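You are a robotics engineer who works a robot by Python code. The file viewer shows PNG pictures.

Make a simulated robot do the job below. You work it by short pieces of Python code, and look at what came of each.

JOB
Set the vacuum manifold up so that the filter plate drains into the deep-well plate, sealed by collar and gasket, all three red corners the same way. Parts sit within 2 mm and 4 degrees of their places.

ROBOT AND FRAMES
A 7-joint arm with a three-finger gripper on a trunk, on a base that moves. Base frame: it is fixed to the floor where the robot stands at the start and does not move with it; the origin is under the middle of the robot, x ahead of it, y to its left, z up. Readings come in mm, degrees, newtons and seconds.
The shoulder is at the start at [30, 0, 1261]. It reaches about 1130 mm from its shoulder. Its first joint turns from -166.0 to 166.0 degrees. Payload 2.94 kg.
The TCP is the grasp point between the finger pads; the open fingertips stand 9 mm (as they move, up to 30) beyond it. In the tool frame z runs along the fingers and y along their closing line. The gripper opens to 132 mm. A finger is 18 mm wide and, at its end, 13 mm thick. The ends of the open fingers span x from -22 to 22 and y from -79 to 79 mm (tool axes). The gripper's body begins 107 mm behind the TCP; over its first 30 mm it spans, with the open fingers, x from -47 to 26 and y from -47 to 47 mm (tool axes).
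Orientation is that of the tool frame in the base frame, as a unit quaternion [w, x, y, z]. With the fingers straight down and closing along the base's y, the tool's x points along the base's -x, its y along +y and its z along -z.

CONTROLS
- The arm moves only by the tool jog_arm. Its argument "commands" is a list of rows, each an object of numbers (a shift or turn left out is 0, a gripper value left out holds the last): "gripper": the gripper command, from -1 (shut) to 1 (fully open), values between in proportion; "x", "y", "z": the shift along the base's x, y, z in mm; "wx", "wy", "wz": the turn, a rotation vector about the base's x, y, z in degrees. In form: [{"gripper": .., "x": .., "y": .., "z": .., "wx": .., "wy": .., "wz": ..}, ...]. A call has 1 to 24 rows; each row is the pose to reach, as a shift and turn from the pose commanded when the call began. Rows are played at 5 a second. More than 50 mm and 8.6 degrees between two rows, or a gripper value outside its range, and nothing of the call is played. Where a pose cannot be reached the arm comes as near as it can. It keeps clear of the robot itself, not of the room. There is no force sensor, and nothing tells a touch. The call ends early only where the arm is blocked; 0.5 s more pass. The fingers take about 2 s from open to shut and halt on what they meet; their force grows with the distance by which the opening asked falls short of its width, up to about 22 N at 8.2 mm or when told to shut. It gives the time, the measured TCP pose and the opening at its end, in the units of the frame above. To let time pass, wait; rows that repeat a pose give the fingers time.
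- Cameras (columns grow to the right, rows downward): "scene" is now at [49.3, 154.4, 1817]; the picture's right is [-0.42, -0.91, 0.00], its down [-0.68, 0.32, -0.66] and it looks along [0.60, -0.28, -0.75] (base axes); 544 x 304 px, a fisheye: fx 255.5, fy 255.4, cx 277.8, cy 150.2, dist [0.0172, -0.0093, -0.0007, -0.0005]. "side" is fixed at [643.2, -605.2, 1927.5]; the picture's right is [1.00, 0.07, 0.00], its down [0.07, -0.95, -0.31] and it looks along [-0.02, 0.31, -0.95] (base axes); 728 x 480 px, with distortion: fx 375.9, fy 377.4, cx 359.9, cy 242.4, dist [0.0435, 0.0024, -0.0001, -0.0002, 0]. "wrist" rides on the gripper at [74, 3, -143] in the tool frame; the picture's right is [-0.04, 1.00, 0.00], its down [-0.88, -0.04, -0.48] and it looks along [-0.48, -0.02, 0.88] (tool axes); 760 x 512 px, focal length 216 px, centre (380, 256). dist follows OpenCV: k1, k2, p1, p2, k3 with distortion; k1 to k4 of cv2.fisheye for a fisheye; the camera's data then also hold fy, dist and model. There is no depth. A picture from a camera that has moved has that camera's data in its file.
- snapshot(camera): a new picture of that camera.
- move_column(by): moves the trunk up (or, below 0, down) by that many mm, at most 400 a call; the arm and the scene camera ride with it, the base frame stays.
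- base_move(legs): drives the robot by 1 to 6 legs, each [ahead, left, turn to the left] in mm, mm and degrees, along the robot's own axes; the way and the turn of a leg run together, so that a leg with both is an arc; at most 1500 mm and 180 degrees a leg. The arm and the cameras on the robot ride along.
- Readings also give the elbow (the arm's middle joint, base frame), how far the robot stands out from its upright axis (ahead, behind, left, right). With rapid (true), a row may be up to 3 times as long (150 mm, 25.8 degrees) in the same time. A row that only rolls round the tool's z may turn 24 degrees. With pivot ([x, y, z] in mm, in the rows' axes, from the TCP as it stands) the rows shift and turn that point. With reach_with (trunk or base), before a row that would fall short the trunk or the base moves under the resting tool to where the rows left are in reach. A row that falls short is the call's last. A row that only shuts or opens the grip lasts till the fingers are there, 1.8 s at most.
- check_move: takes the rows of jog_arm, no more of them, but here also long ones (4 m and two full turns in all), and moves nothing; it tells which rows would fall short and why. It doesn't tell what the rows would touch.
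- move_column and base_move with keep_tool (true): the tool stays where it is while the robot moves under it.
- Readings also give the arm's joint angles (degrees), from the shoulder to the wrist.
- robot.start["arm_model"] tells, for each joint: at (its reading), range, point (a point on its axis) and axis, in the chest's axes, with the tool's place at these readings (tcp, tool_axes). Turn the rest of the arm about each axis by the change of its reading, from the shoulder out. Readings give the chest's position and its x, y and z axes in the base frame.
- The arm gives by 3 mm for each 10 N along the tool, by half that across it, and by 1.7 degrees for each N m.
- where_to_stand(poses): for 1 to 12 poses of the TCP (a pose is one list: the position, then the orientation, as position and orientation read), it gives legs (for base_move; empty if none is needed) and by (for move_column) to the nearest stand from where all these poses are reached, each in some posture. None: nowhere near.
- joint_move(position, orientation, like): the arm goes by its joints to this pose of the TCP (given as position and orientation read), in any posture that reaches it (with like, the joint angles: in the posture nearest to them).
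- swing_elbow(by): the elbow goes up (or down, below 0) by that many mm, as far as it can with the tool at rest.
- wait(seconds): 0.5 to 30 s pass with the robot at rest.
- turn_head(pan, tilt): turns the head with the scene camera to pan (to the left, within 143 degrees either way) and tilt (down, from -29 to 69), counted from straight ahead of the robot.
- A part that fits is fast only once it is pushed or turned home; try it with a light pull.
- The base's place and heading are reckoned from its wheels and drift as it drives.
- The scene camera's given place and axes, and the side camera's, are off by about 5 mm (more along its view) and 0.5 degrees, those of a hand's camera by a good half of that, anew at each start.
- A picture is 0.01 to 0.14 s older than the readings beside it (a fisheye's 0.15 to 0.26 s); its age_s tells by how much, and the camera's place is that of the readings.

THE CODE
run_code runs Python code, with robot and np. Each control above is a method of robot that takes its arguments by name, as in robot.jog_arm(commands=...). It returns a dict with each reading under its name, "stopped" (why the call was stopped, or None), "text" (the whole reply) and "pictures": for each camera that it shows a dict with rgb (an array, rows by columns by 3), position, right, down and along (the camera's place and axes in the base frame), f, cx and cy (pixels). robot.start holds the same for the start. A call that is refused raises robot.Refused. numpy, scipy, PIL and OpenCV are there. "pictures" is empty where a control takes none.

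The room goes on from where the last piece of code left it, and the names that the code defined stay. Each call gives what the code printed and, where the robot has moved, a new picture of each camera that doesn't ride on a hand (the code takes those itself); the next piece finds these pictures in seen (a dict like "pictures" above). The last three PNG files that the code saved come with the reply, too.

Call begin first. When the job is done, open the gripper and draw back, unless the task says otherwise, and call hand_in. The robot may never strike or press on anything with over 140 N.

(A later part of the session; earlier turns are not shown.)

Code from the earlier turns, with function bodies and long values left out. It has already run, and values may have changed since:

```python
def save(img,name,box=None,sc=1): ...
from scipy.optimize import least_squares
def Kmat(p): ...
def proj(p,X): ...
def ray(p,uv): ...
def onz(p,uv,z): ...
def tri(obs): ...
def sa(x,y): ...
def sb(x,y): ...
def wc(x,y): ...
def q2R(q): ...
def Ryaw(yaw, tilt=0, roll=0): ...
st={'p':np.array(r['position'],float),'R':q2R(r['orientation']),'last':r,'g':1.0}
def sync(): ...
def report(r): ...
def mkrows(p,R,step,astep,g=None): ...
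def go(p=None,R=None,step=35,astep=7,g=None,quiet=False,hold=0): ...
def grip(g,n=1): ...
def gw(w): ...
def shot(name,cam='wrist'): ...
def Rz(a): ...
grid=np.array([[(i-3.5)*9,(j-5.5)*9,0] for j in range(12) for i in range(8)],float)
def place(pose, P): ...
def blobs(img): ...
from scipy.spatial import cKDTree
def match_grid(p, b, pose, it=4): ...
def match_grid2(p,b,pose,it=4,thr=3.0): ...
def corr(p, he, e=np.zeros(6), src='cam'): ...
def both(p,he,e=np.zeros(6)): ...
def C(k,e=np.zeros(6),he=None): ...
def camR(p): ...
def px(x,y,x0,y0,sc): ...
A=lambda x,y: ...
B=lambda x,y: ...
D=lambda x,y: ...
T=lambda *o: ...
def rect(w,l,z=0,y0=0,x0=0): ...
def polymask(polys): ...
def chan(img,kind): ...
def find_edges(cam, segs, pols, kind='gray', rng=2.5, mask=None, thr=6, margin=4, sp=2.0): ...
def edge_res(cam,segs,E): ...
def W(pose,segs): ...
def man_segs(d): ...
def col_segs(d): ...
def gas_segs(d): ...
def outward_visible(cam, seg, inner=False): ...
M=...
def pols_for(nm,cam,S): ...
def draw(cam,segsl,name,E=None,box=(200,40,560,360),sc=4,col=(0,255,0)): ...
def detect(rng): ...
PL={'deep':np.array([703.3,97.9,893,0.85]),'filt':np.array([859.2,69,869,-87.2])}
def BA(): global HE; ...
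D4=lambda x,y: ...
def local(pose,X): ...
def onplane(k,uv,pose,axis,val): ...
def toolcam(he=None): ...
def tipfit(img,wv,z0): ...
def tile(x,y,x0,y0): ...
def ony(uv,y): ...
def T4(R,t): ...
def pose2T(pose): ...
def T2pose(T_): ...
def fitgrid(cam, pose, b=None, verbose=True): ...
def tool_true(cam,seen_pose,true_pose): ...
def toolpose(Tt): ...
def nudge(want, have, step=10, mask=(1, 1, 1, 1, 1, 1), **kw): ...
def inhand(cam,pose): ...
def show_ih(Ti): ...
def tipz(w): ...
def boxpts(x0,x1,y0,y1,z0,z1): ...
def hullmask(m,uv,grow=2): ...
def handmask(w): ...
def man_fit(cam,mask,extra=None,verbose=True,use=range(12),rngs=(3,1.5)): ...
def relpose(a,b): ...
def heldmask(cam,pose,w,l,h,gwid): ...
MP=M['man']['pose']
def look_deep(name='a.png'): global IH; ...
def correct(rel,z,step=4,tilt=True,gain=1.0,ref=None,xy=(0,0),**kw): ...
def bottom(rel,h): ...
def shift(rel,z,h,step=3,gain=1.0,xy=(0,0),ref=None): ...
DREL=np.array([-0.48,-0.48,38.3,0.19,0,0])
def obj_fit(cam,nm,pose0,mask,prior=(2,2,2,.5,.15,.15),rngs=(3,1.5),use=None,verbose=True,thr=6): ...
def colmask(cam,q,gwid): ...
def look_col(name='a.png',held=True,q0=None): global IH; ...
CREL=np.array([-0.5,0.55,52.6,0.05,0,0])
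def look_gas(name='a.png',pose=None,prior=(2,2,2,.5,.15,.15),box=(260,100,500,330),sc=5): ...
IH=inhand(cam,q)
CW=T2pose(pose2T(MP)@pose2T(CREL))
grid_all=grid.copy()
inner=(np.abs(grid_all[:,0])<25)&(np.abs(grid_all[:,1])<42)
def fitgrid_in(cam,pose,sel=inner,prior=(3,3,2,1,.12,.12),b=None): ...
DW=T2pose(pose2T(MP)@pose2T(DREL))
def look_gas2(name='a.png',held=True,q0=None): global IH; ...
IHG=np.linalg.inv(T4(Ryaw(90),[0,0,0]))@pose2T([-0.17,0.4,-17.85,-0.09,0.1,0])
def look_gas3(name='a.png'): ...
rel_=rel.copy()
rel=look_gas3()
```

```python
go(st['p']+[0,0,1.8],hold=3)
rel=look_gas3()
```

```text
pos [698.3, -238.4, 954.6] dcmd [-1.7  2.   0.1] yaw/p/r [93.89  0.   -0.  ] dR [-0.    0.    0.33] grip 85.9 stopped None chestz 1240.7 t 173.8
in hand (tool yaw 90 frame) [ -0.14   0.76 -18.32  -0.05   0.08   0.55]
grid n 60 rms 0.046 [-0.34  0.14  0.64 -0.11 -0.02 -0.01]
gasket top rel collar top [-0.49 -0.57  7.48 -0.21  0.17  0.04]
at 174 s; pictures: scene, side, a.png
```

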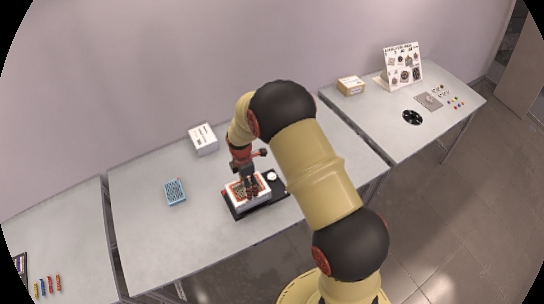

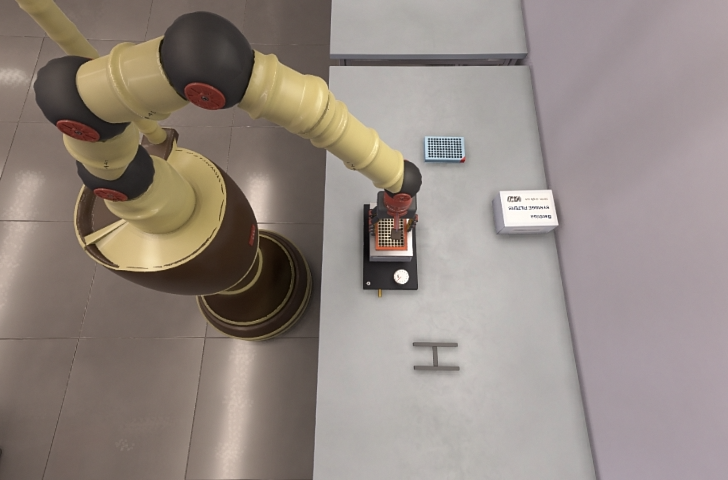

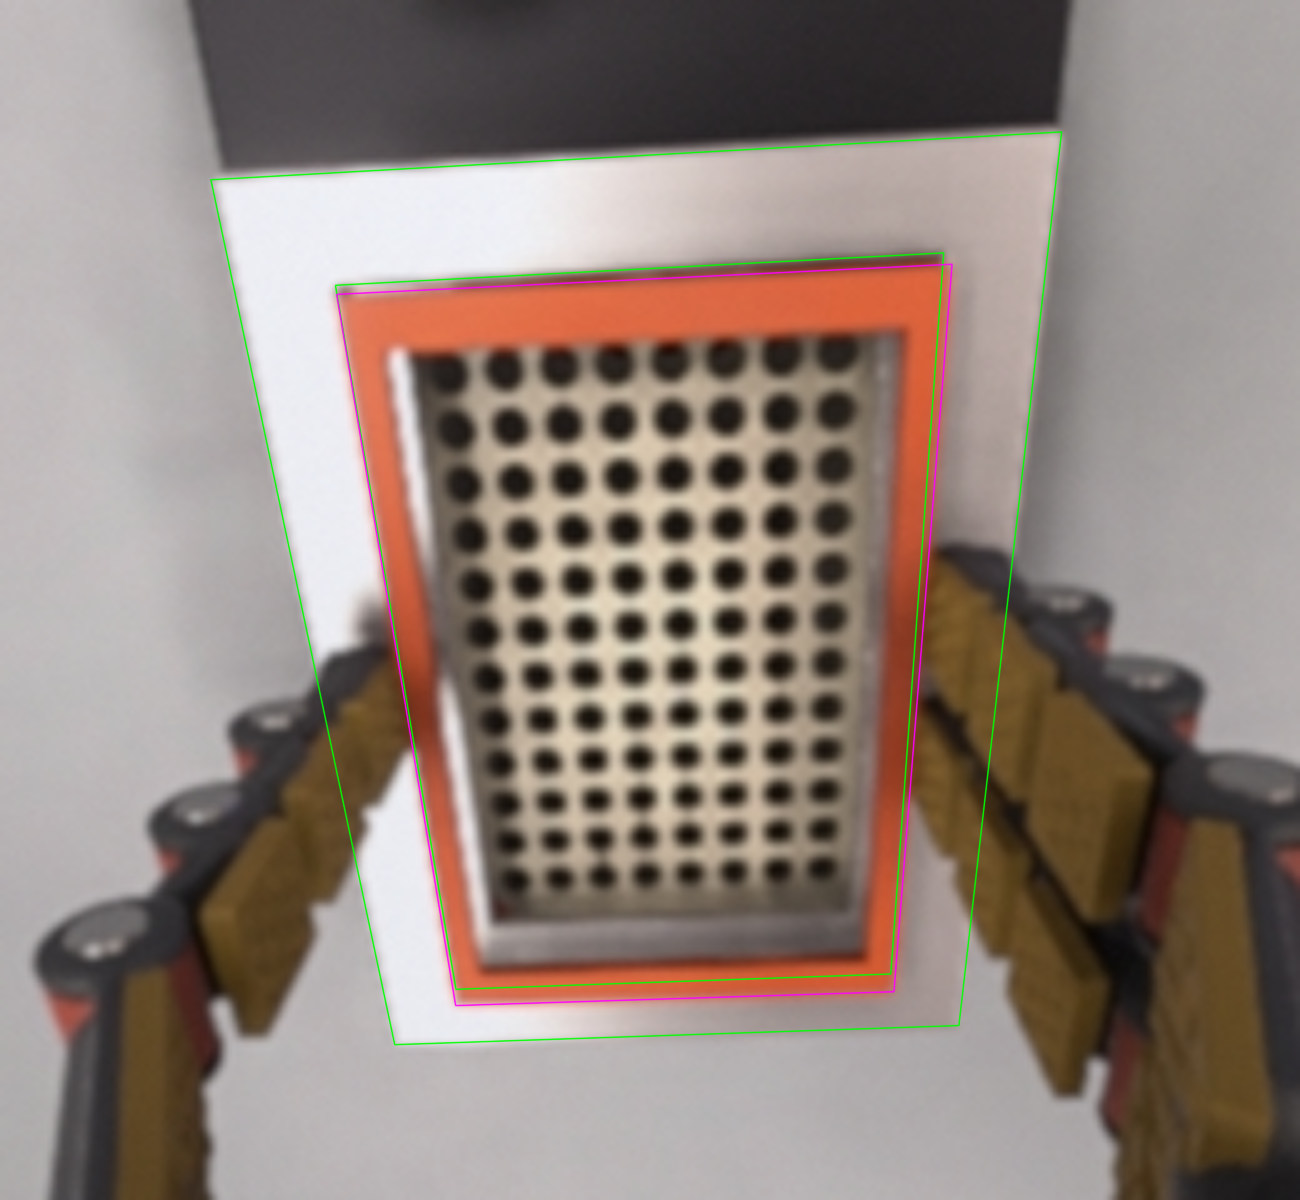

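```python
for i in range(5):
    shift(rel,max(rel[2],7.8) if rel[2]<8.3 else 7.9,0,gain=0.6,ref=CW,xy=(0,-0.15)); rel=look_gas3()
    if abs(rel[0])<0.25 and abs(rel[1]+0.15)<0.35: break
```

```text
pos [698.5, -238.4, 954.6] dcmd [-1.7  1.7 -0.2] yaw/p/r [93.89  0.   -0.  ] dR [-0.    0.    0.33] grip 85.9 stopped None chestz 1240.8 t 174.7
in hand (tool yaw 90 frame) [ -0.16   0.85 -18.79  -0.03   0.39   0.59]
grid n 60 rms 0.042 [-0.69  0.1   0.46 -0.12 -0.04 -0.02]
gasket top rel collar top [ 0.04 -0.53  7.65 -0.2   0.18  0.04]
pos [698.4, -238.4, 954.6] dcmd [-1.8  1.5 -0.4] yaw/p/r [93.89  0.   -0.  ] dR [-0.    0.    0.33] grip 85.9 stopped None chestz 1240.8 t 175.6
in hand (tool yaw 90 frame) [ -0.16   0.85 -18.79  -0.03   0.39   0.58]
grid n 60 rms 0.043 [-0.76  0.06  0.48 -0.12 -0.03 -0.01]
gasket top rel collar top [ 0.01 -0.53  7.63 -0.2   0.18  0.03]
pos [698.2, -238.5, 955.4] dcmd [-2.   1.2  0.3] yaw/p/r [93.89  0.   -0.  ] dR [-0.    0.    0.33] grip 85.9 stopped None chestz 1240.8 t 176.5
in hand (tool yaw 90 frame) [ -0.2    0.85 -18.68  -0.03   0.3    0.59]
grid n 60 rms 0.041 [-0.3  -0.28  0.21 -0.09 -0.07  0.01]
gasket top rel collar top [ 0.57 -0.13  8.16 -0.2   0.18  0.  ]
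pos [697.7, -238.0, 955.7] dcmd [-2.1  1.7  0.6] yaw/p/r [93.89  0.   -0.  ] dR [-0.    0.    0.33] grip 85.9 stopped None chestz 1240.8 t 177.4
in hand (tool yaw 90 frame) [ -0.19   0.91 -18.83  -0.04   0.39   0.49]
grid n 60 rms 0.041 [-0.35 -0.27  0.2  -0.08 -0.07 -0.  ]
gasket top rel collar top [ 0.16  0.38  8.47 -0.2   0.19  0.01]
pos [697.8, -238.4, 955.1] dcmd [-2.   1.6  0.5] yaw/p/r [93.89  0.   -0.  ] dR [-0.    0.    0.33] grip 85.9 stopped None chestz 1240.8 t 178.3
in hand (tool yaw 90 frame) [ -0.15   0.87 -18.77  -0.02   0.37   0.52]
grid n 60 rms 0.039 [-0.23 -0.26  0.22 -0.07 -0.05  0.  ]
gasket top rel collar top [ 0.11 -0.02  7.85 -0.21  0.17  0.01]
at 178 s; pictures: scene, side, a.png
```

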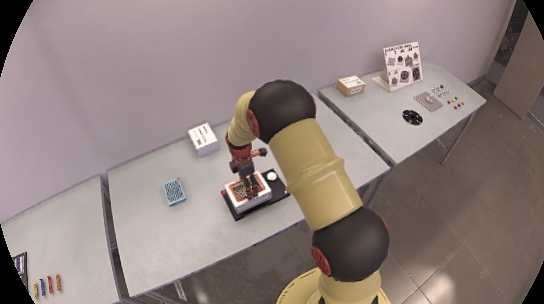

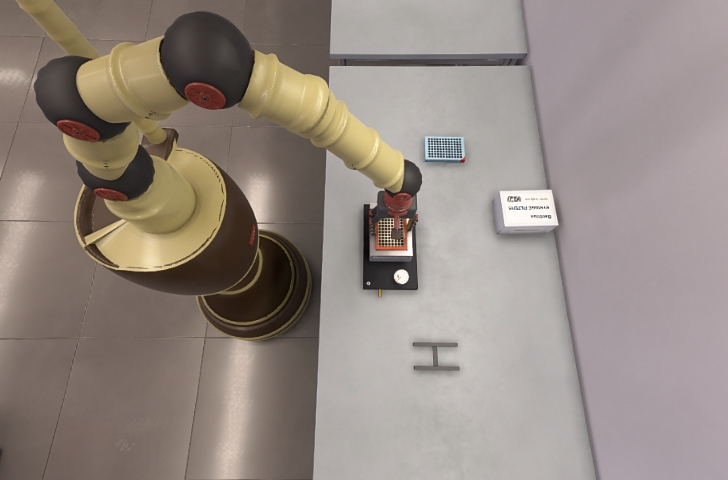

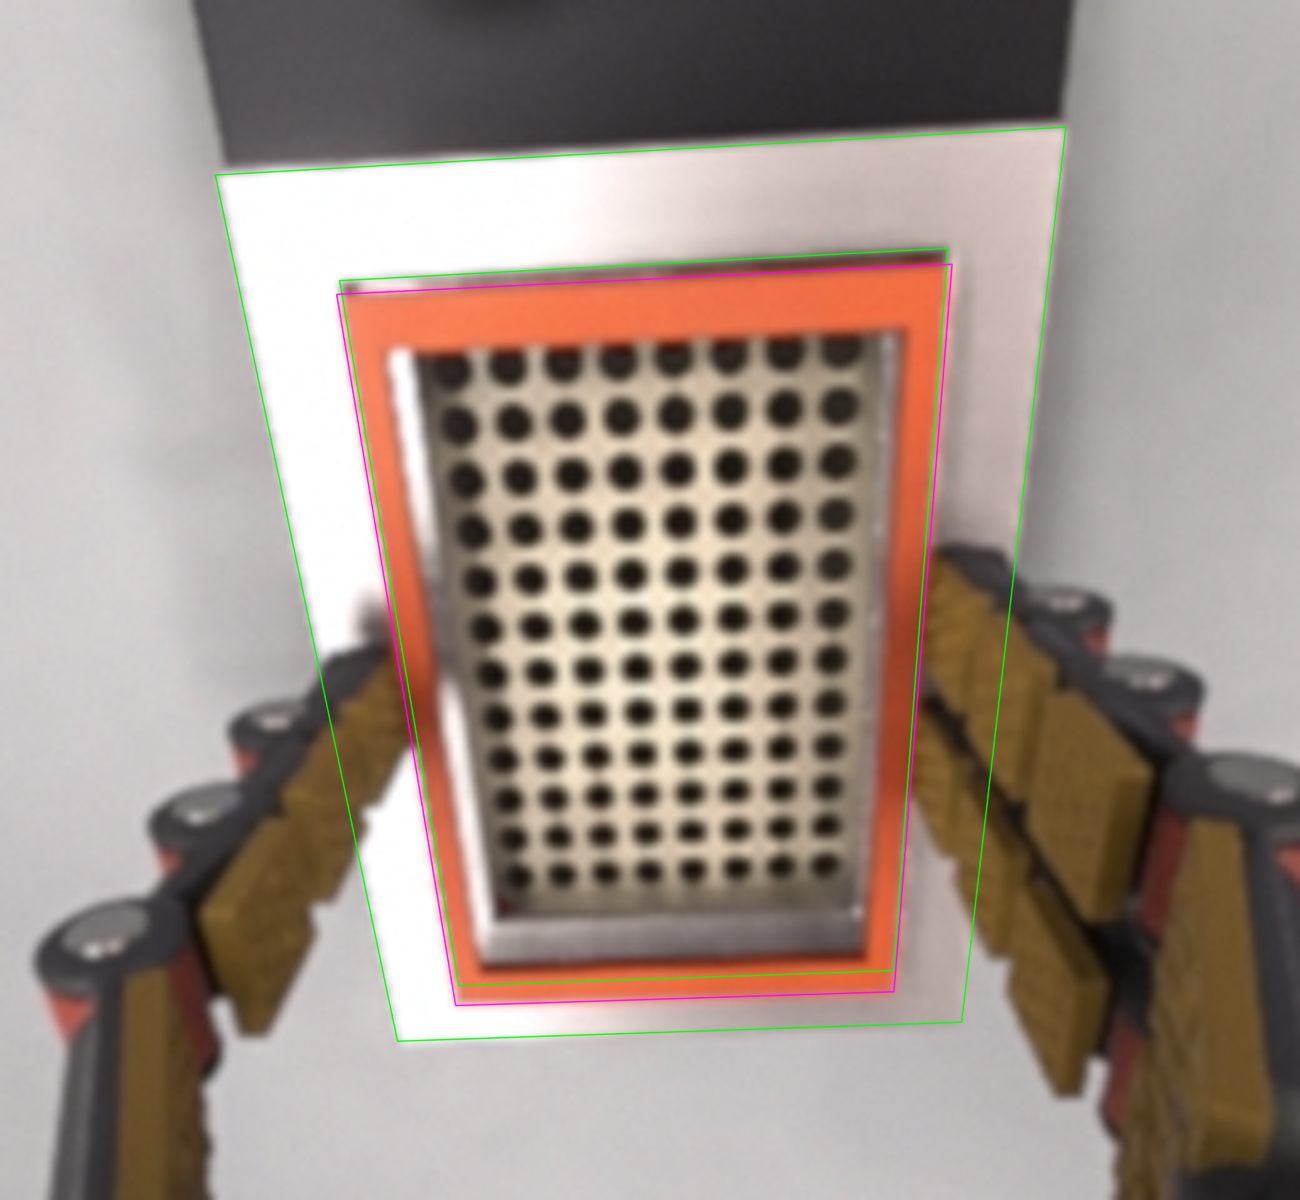

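```python
grip(gw(91)); st['last']=robot.wait(seconds=0.7)
p=shot('t'); save(p['rgb'],'a.png',(250,100,510,340),5)
grip(gw(105)); go(st['p']+[0,0,12],step=6,hold=2)
p=shot('t'); cam=C('t'); dq=fitgrid_in(cam,DW); cw=T2pose(pose2T(dq)@np.linalg.inv(pose2T(DREL))@pose2T(CREL))
q,E=obj_fit(cam,'gas',cw+[0,0,-6,0,0,0],handmask(p['gw']),prior=(2,2,4,1,2,2),thr=15); print(relpose(cw,q))
save(p['rgb'],'b.png',(250,100,510,340),5)
```

```text
pos [698.0, -238.5, 953.9] dcmd [-1.8  1.5 -0.7] yaw/p/r [93.89  0.   -0.  ] dR [-0.    0.    0.33] grip 90.6 stopped None chestz 1240.8 t 179.2
pos [697.8, -238.2, 954.3] dcmd [-2.   1.8 -0.3] yaw/p/r [93.81  0.01  0.32] dR [0.32 0.01 0.25] grip 104.7 stopped None chestz 1240.8 t 180.9
pos [699.8, -238.7, 968.7] dcmd [0.  1.3 2.1] yaw/p/r [93.81 -0.07  0.25] dR [ 0.25 -0.07  0.25] grip 104.7 stopped None chestz 1240.8 t 181.9
grid n 60 rms 0.043 [ 1.47 -0.38  1.73 -0.08 -0.02  0.02]
gas seen d [-0.01 -0.02  2.56  0.18  0.49 -0.19] n [39 60  0 60  0  0 46  0] mad 0.19 segres [ 0.06 -0.08 -0.1   0.05]
[-0.01 -0.02 -3.44  0.18  0.48 -0.23]
at 182 s; pictures: scene, side, a.png, b.png
```

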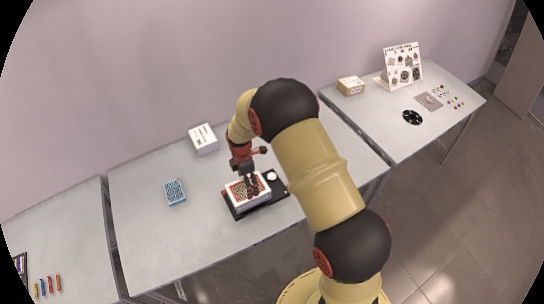

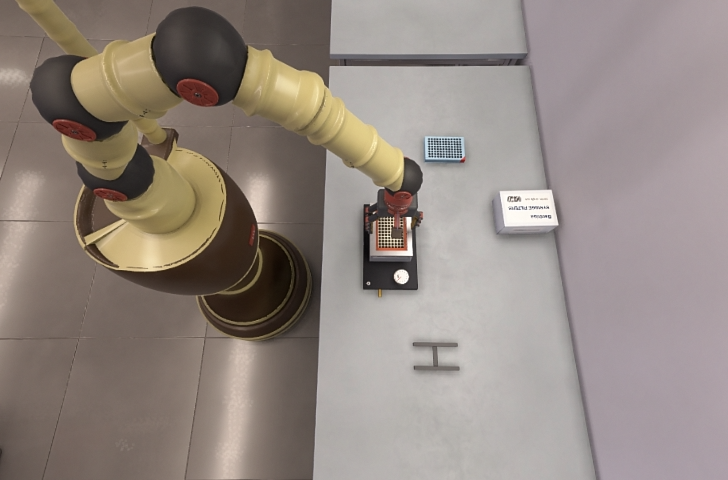

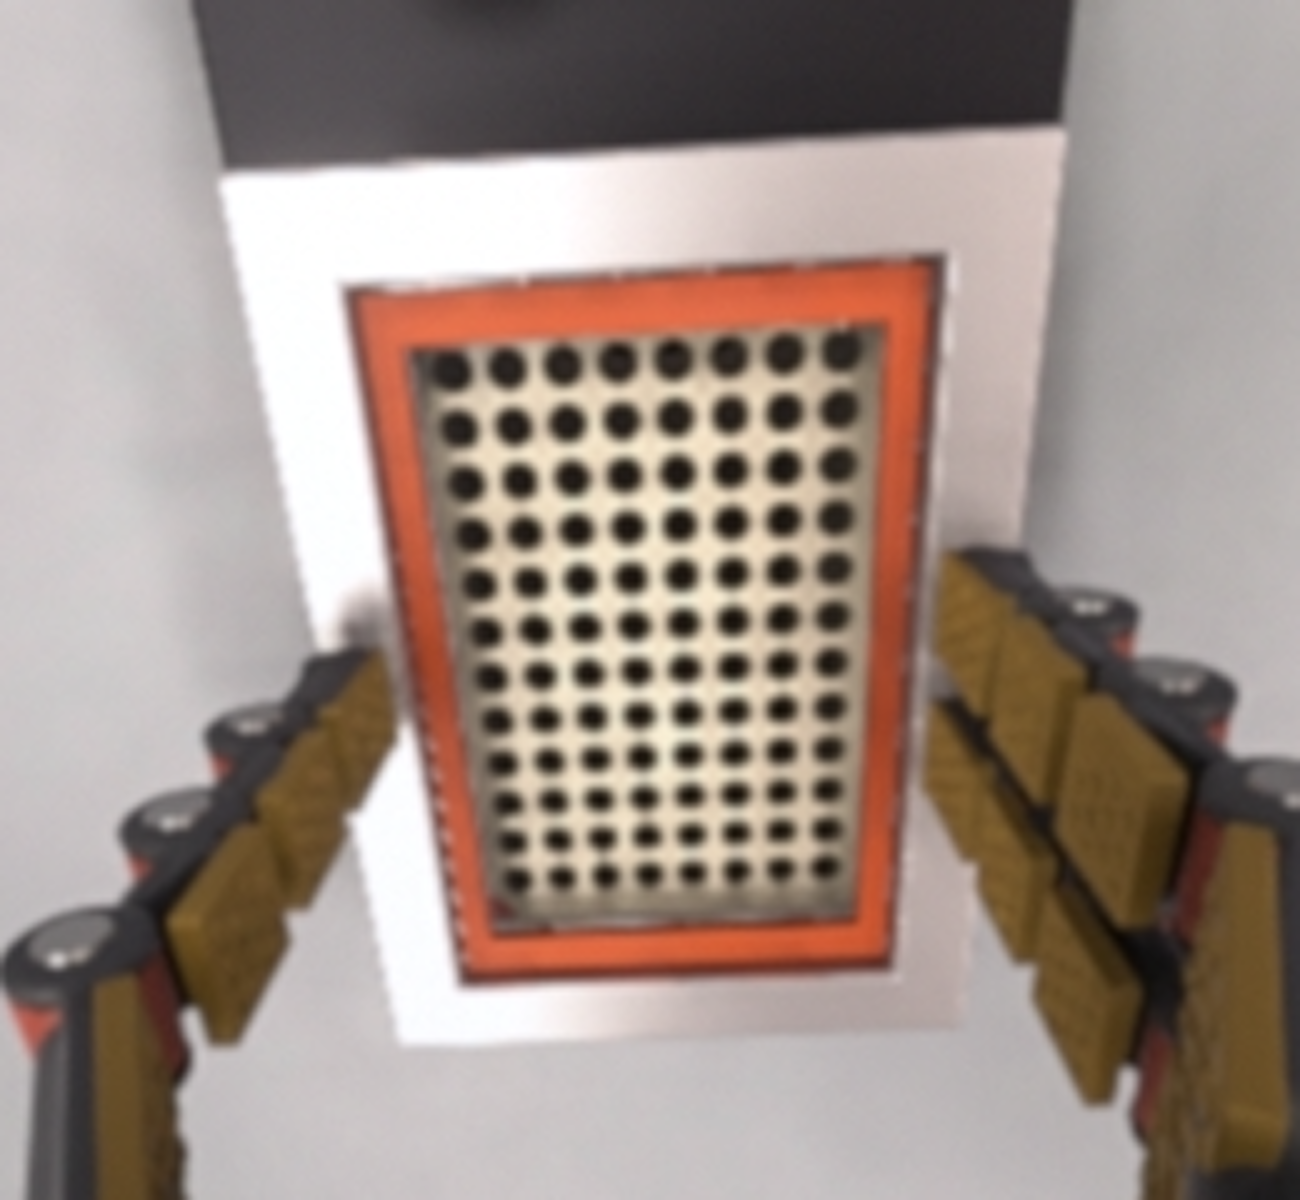

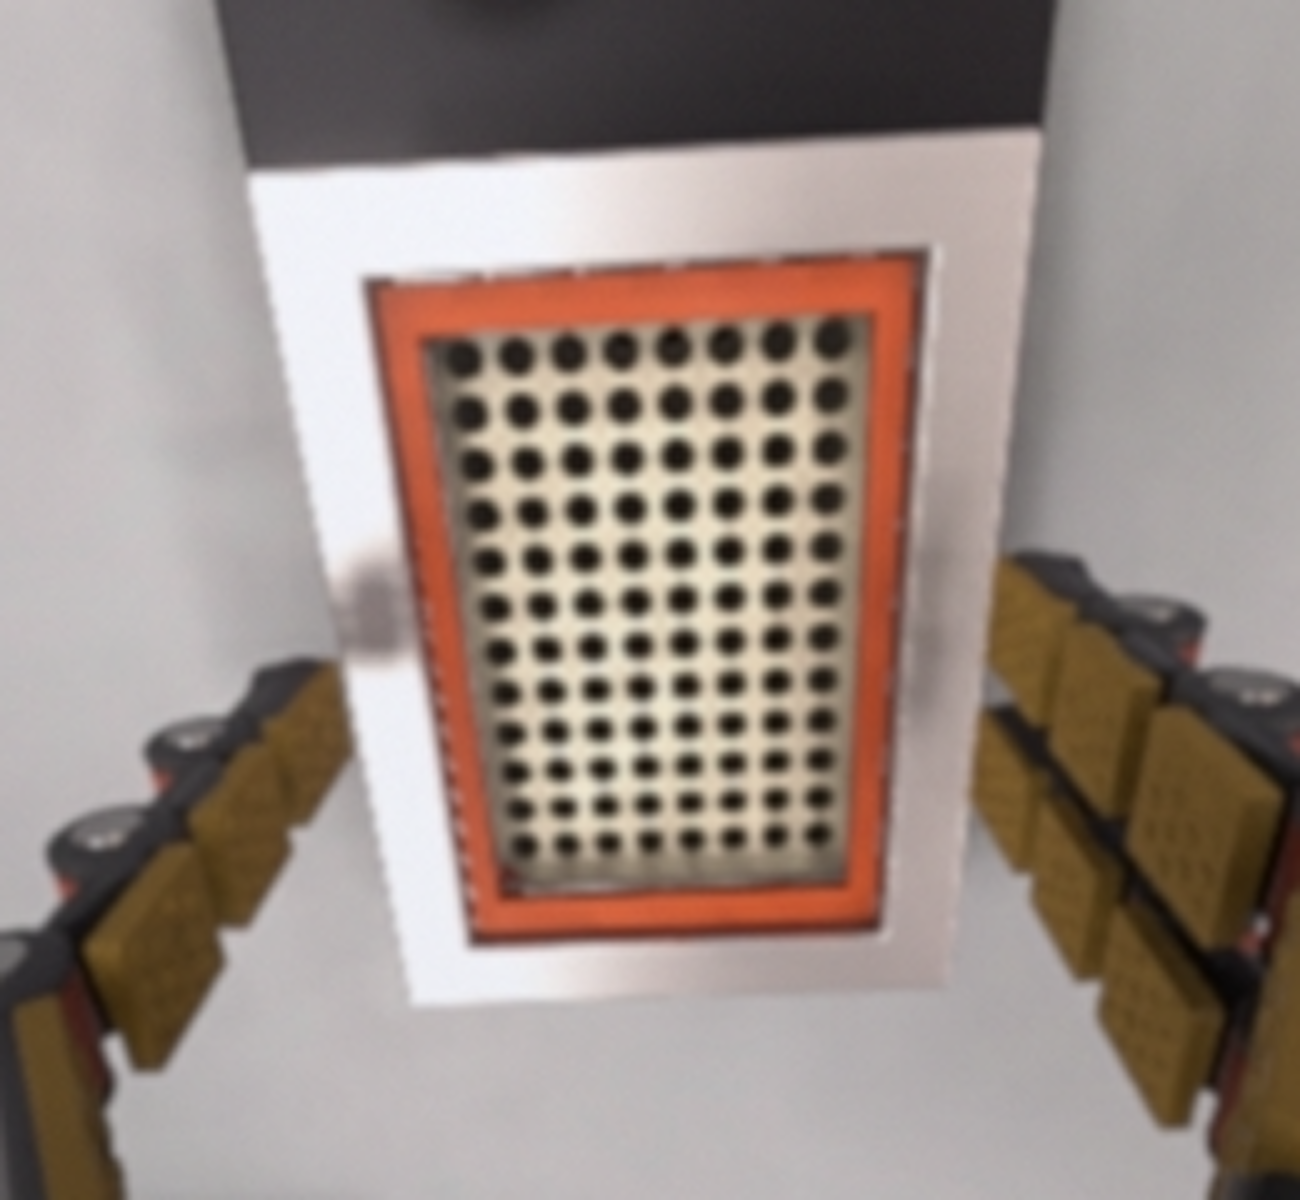

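```python
go([CW[0],CW[1],990],step=15,g=1)
go([CW[0]-25,CW[1],975],Ryaw(4,-12),hold=2)
p=shot('s1'); cam=C('s1'); dq=fitgrid_in(cam,DW); cw=T2pose(pose2T(dq)@np.linalg.inv(pose2T(DREL))@pose2T(CREL))
q,E=obj_fit(cam,'gas',cw+[0,0,-4,0,0,0],handmask(p['gw']),prior=(2,2,4,1,2,2),thr=15); print(relpose(cw,q))
save(p['rgb'],'a.png',(250,130,510,320),5)
FP=PL['filt']
go([CW[0],CW[1]+30,1010],Ryaw(3))
go([FP[0],FP[1],980],Ryaw(90+FP[3]-0.3),g=gw(105))
go([FP[0],FP[1]-1.5,912],step=14,hold=2)
shot('t'); cam=C('t'); q=fitgrid(cam,FP); h=toolpose(tool_true(cam,q,FP)); print('tool',h,'want',FP)
```

```text
pos [697.6, -235.4, 989.2] dcmd [-1.   1.6 -0.8] yaw/p/r [93.81  0.01  0.32] dR [0.32 0.01 0.25] grip 131.9 stopped None chestz 1240.8 t 183.6
pos [674.2, -236.0, 974.3] dcmd [ 0.6  1.  -0.7] yaw/p/r [  4.33 -12.27   0.58] dR [-0.32 -0.3   0.23] grip 131.9 stopped None chestz 1239.3 t 186.8
grid n 60 rms 0.038 [ 0.93  0.43  0.1  -0.05 -0.02 -0.02]
gas seen d [-0.35  0.11  1.03  0.3   0.47 -0.56] n [36  0 35 56  0 60  0  0] mad 0.11 segres [ 0.03 -0.03  0.03 -0.  ]
[-0.35  0.13 -2.97  0.3   0.43 -0.59]
pos [697.3, -206.9, 1010.4] dcmd [-1.3  0.1  0.4] yaw/p/r [ 3.32  0.11 -0.12] dR [-0.12  0.11  0.32] grip 131.9 stopped None chestz 1240.2 t 187.6
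pos [858.0, 70.0, 978.6] dcmd [-1.1  1.7 -1.4] yaw/p/r [ 2.86 -0.01 -0.57] dR [-0.57 -0.01  0.37] grip 104.7 stopped None chestz 1240.8 t 190.1
pos [857.9, 68.6, 911.4] dcmd [-1.2  1.8 -0.6] yaw/p/r [ 2.86 -0.24 -0.57] dR [-0.57 -0.24  0.37] grip 104.7 stopped None chestz 1241.2 t 191.8
grid n 96 rms 0.058 [858.12  69.   869.87 -87.13  -0.03  -0.29]
tool [859.12  67.95 912.4    2.78  -0.45   0.06] want [859.06  68.29 870.75 -87.2 ]
at 192 s; pictures: scene, side, a.png
```

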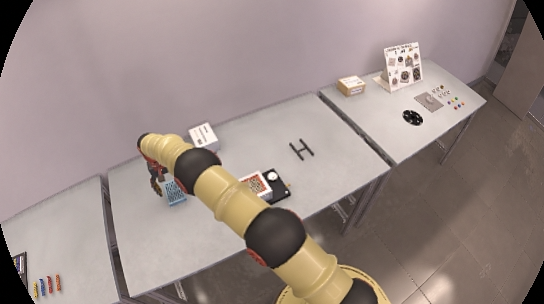

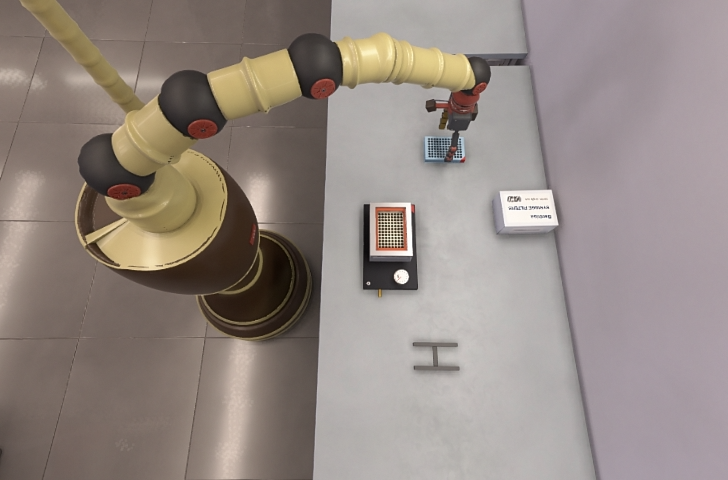

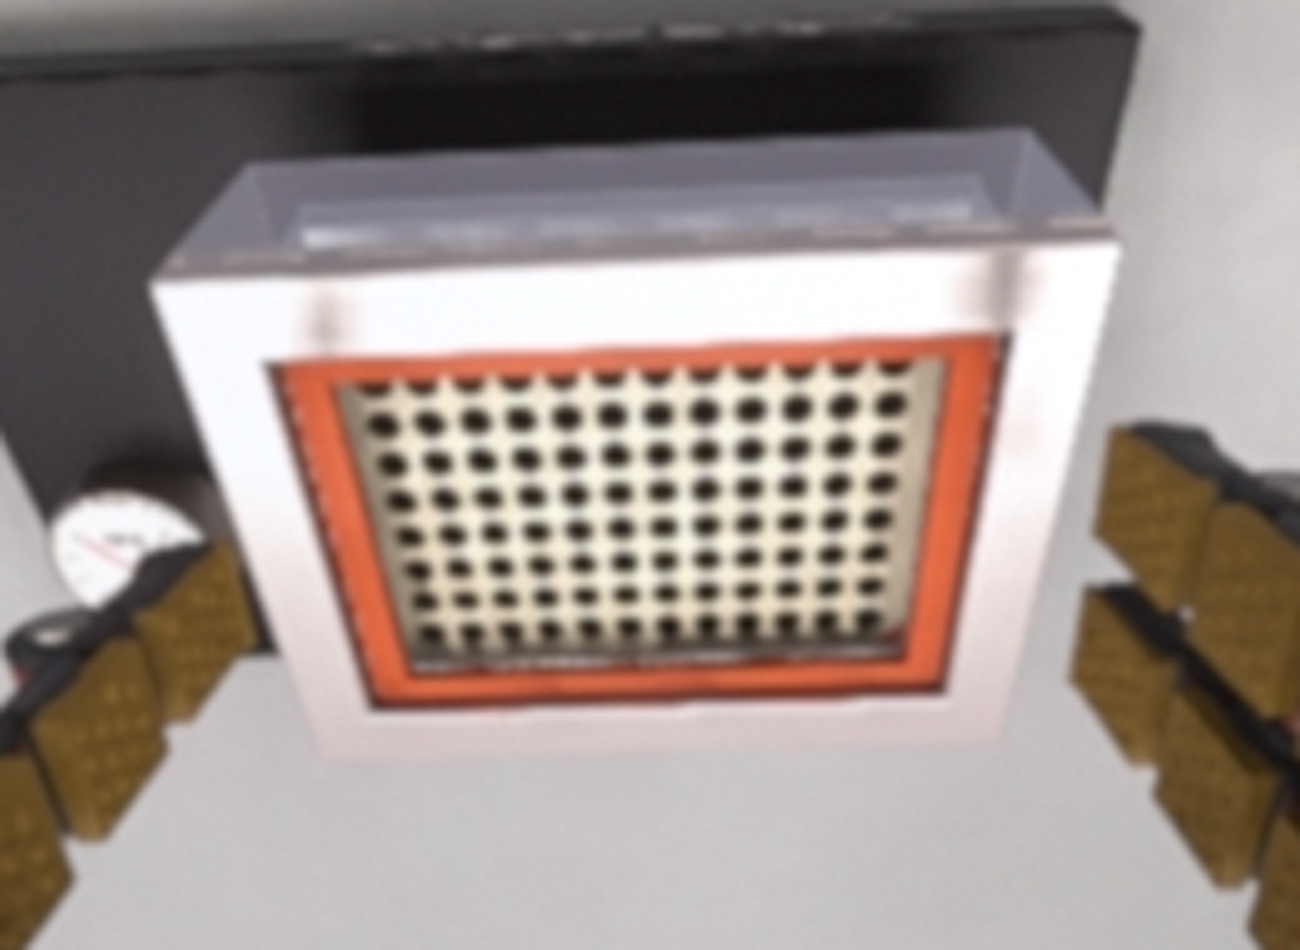

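```python
want=[FP[0],FP[1],884.3,90+FP[3]]
nudge(want,h,step=7,hold=3,g=gw(96))
shot('t'); cam=C('t'); q=fitgrid(cam,FP); h=toolpose(tool_true(cam,q,FP)); print('tool',h,'want',FP)
if np.abs(h[:3]-want[:3]).max()>0.6:
    nudge(want,h,step=3,hold=3,mask=(.8,.8,1,0,0,0))
    shot('t'); cam=C('t'); q=fitgrid(cam,FP); h=toolpose(tool_true(cam,q,FP)); print('tool',h,'want',FP)
save(cam['rgb'],'a.png',(220,100,540,360),4)
```

```text
pos [857.6, 69.0, 884.5] dcmd [-1.4  1.9  0.6] yaw/p/r [ 2.86 -0.22  0.23] dR [-0.22 -0.17  0.35] grip 96.0 stopped None chestz 1241.1 t 194.2
grid n 96 rms 0.054 [858.27  69.17 870.87 -87.11  -0.    -0.18]
tool [858.28  68.07 883.79   2.79   0.25  -0.12] want [859.06  68.29 870.75 -87.2 ]
pos [859.0, 69.4, 883.7] dcmd [-0.6  2.1 -0.7] yaw/p/r [ 2.86 -0.22  0.23] dR [-0.22 -0.17  0.35] grip 96.0 stopped None chestz 1241.1 t 195.0
grid n 96 rms 0.051 [859.07  68.83 870.16 -87.16   0.05  -0.14]
tool [859.07  68.46 884.57   2.78   0.21  -0.1 ] want [859.06  68.29 870.75 -87.2 ]
at 195 s; pictures: scene, side, a.png
```

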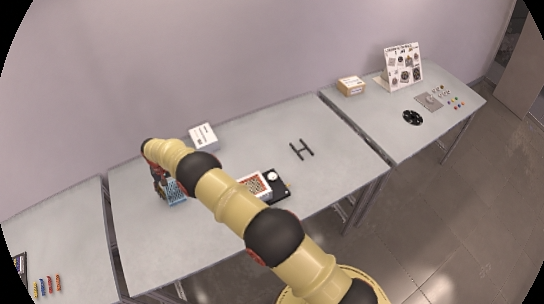

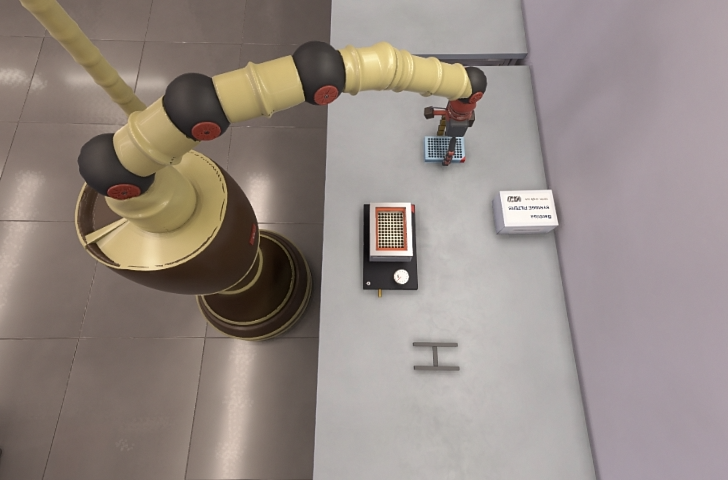

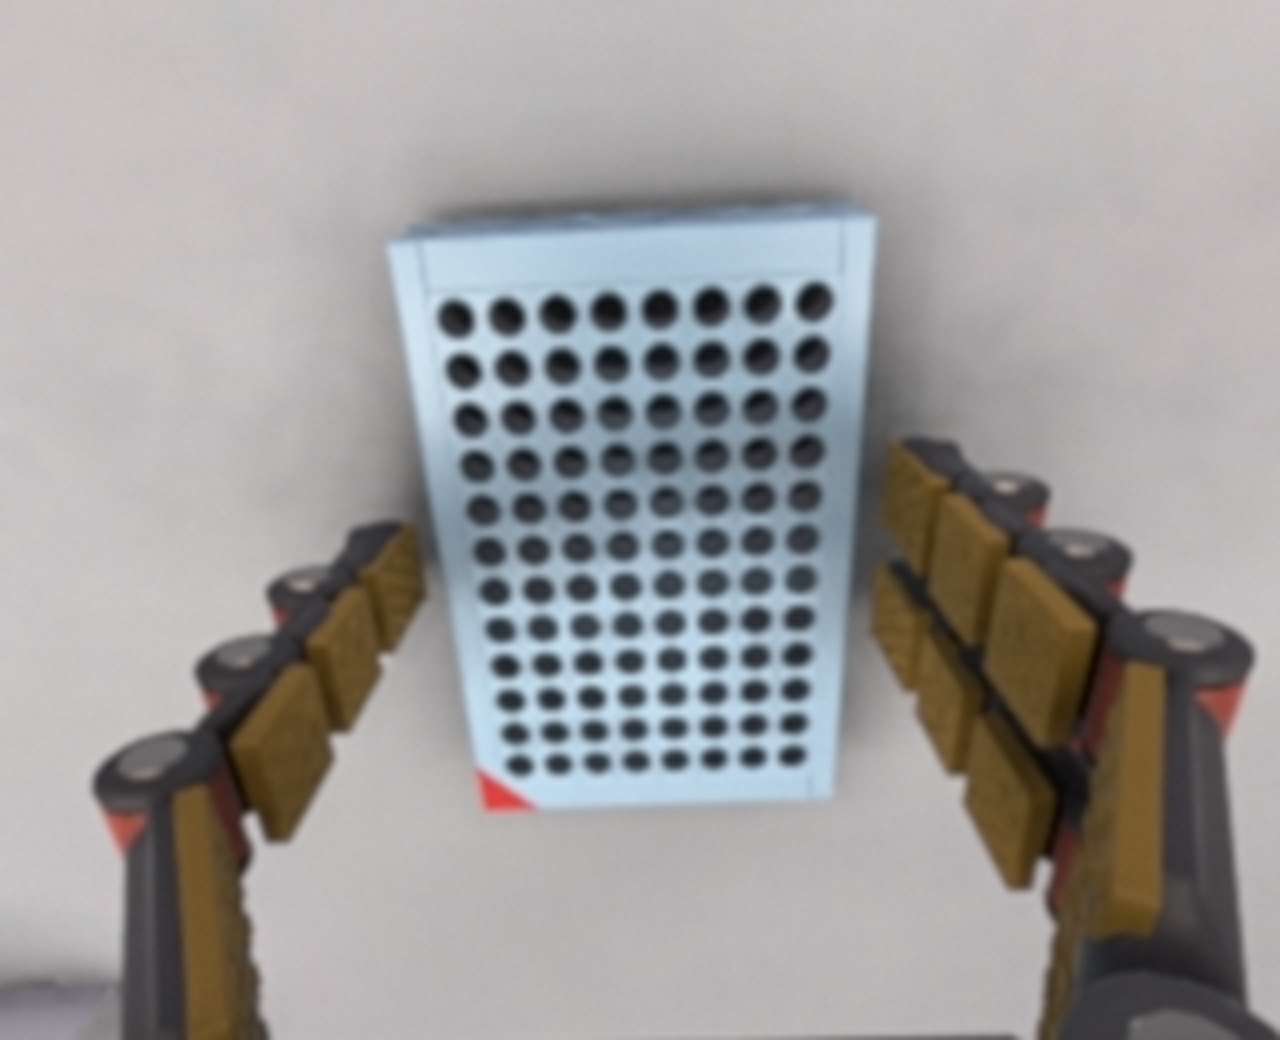

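```python
grip(gw(88)); grip(-1); st['last']=robot.wait(seconds=0.5)
shot('t'); cam=C('t'); q=fitgrid(cam,FP); IH=inhand(cam,q); show_ih(IH)
go(st['p']+[0,0,20],step=5,hold=2)
shot('t'); cam=C('t'); q=fitgrid(cam,T2pose(T4(cam['Rt'],cam['t'])@IH)); IH=inhand(cam,q); show_ih(IH)
save(cam['rgb'],'a.png',(220,100,540,360),4)
```

```text
pos [858.8, 69.2, 883.4] dcmd [-0.8  1.9 -1. ] yaw/p/r [ 2.86 -0.11  0.12] dR [-0.33 -0.06  0.35] grip 87.9 stopped None chestz 1241.1 t 195.8
pos [859.3, 68.9, 883.7] dcmd [-0.3  1.6 -0.7] yaw/p/r [ 2.75 -0.11  0.12] dR [-0.33 -0.06  0.24] grip 83.0 stopped None chestz 1241.1 t 197.5
grid n 96 rms 0.056 [859.86  68.97 870.06 -87.28   0.12  -0.2 ]
in hand (tool yaw 90 frame) [ -0.1    0.59 -13.7   -0.07   0.11  -0.04]
pos [859.4, 69.0, 904.5] dcmd [-0.2  1.7  0.1] yaw/p/r [ 2.75 -0.11  0.23] dR [-0.22 -0.06  0.24] grip 83.0 stopped None chestz 1241.1 t 199.3
grid n 96 rms 0.057 [859.44  69.57 891.02 -87.26   0.3   -0.22]
in hand (tool yaw 90 frame) [ -0.1    0.58 -13.68  -0.07   0.1   -0.01]
at 199 s; pictures: scene, side, a.png
```

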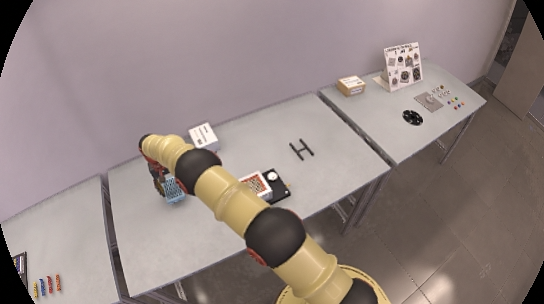

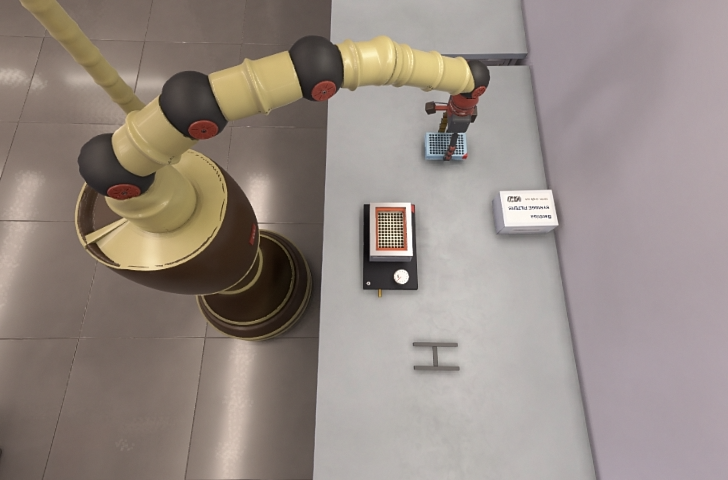

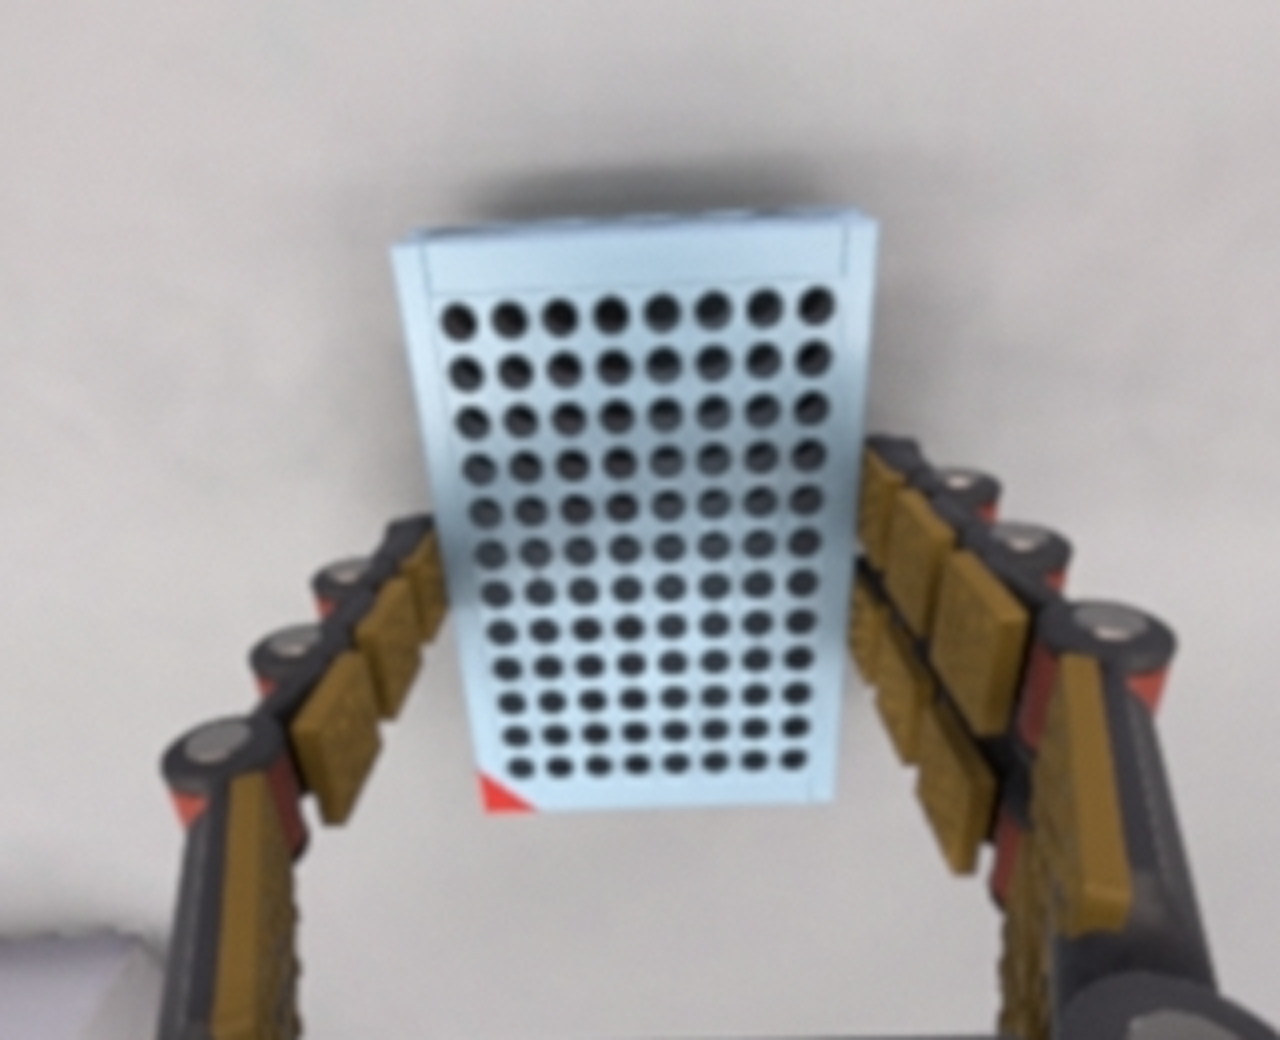

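```python
go([st['p'][0],st['p'][1],1005],step=15)
go([CW[0],CW[1]-1,1005],Ryaw(90+CW[3]-0.2),step=20,astep=6)
go([CW[0],CW[1]-1.5,974],step=8,hold=3)
def refsegs():
    a=man_segs(M['man']['d'])[9:12]
    b=list(W(CREL,col_segs(M['col']['d']))[[1,2,3,6]])
    return [np.array(x) for x in a]+b
RS=refsegs(); RP=[-1,-1,-1,1,1,1,-1]
def ref_edges(cam,pose,m,rng):
    S=W(pose,RS); cw=T2pose(pose2T(pose)@pose2T(CREL))
    m1=m.copy(); hullmask(m1,proj(cam,place(cw,boxpts(-59.5,59.5,-80.5,80.5,-58.5,0))),3)
    return np.r_[find_edges(cam,S,RP[:3]+[None]*4,'gray',rng,m1,thr=12),find_edges(cam,S,[None]*3+RP[3:],'gray',rng,m,thr=8)]
cam=C('k0'); dq=fitgrid_in(cam,DW); mp=T2pose(pose2T(dq)@np.linalg.inv(pose2T(DREL)))
E=ref_edges(cam,mp,handmask(132),2); r_=edge_res(cam,W(mp,RS),E); BIAS=np.array([np.median(r_[E[:,0]==i]) for i in range(7)]); print('bias',BIAS)
def look_filt(name='a.png',held=True,q0=None):
    global IH
    p=shot('t'); cam=C('t')
    q=fitgrid(cam,T2pose(T4(cam['Rt'],cam['t'])@IH) if held else q0,verbose=False)
    if held: IH=inhand(cam,q); show_ih(IH)
    m=heldmask(cam,q,85.5,128,20,p['gw']); pose=np.r_[MP,0,0]; p0=pose.copy()
    for rng in (3,1.5):
        E=ref_edges(cam,pose,m,rng)
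        def f(v):
            r_=edge_res(cam,W(v,RS),E)-BIAS[E[:,0].astype(int)]; return np.r_[np.sign(r_)*np.sqrt(np.log1p((r_/0.4)**2))*0.5,(v-p0)/[1,1,.7,.2,.1,.1]]
        pose=least_squares(f,pose).x
    r_=edge_res(cam,W(pose,RS),E)-BIAS[E[:,0].astype(int)]
    print('ref d',pose-p0,np.bincount(E[:,0].astype(int),minlength=7),np.array([np.median(r_[E[:,0]==i]) for i in np.unique(E[:,0])]))
    cw=T2pose(pose2T(pose)@pose2T(CREL)); rel=relpose(cw,q); print('filter top rel collar top',rel,'bottom',bottom(rel,20)[:2])
    draw(cam,[W(cw,col_segs(M['col']['d'])[:8]),W(q,rect(85.5,127.8,-20))],name,E,box=(200,0,560,350),sc=3.5)
    return rel
rel=look_filt()
```

```text
pos [859.2, 69.1, 1005.4] dcmd [-0.4  1.8  0.4] yaw/p/r [ 2.75 -0.11  0.23] dR [-0.22 -0.06  0.24] grip 83.0 stopped None chestz 1241.1 t 201.2
pos [697.6, -235.8, 1007.0] dcmd [-1.   2.2  2. ] yaw/p/r [93.89  0.01  0.32] dR [0.32 0.01 0.02] grip 83.0 stopped None chestz 1240.0 t 205.5
pos [699.0, -238.0, 974.1] dcmd [0.4 0.5 0.1] yaw/p/r [94.3  -0.16  0.01] dR [ 0.01 -0.16  0.43] grip 83.0 stopped None chestz 1240.0 t 207.6
grid n 60 rms 0.04 [-0.04  0.92  0.56 -0.15  0.02  0.02]
bias [ 0.19 -0.62 -0.1   0.38  0.93 -0.47  0.82]
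in hand (tool yaw 90 frame) [ -0.09   0.63 -13.64  -0.08  -0.03  -0.03]
ref d [ 0.81 -0.35 -0.31 -0.24 -0.06  0.01] [17 60 17 23 60 36 37] [ 0.    0.04 -0.1  -0.16  0.11 -0.05 -0.76]
filter top rel collar top [-0.26  0.67 31.21  0.4   0.05 -0.29] bottom [-0.16  0.69]
at 208 s; pictures: scene, side, a.png
```

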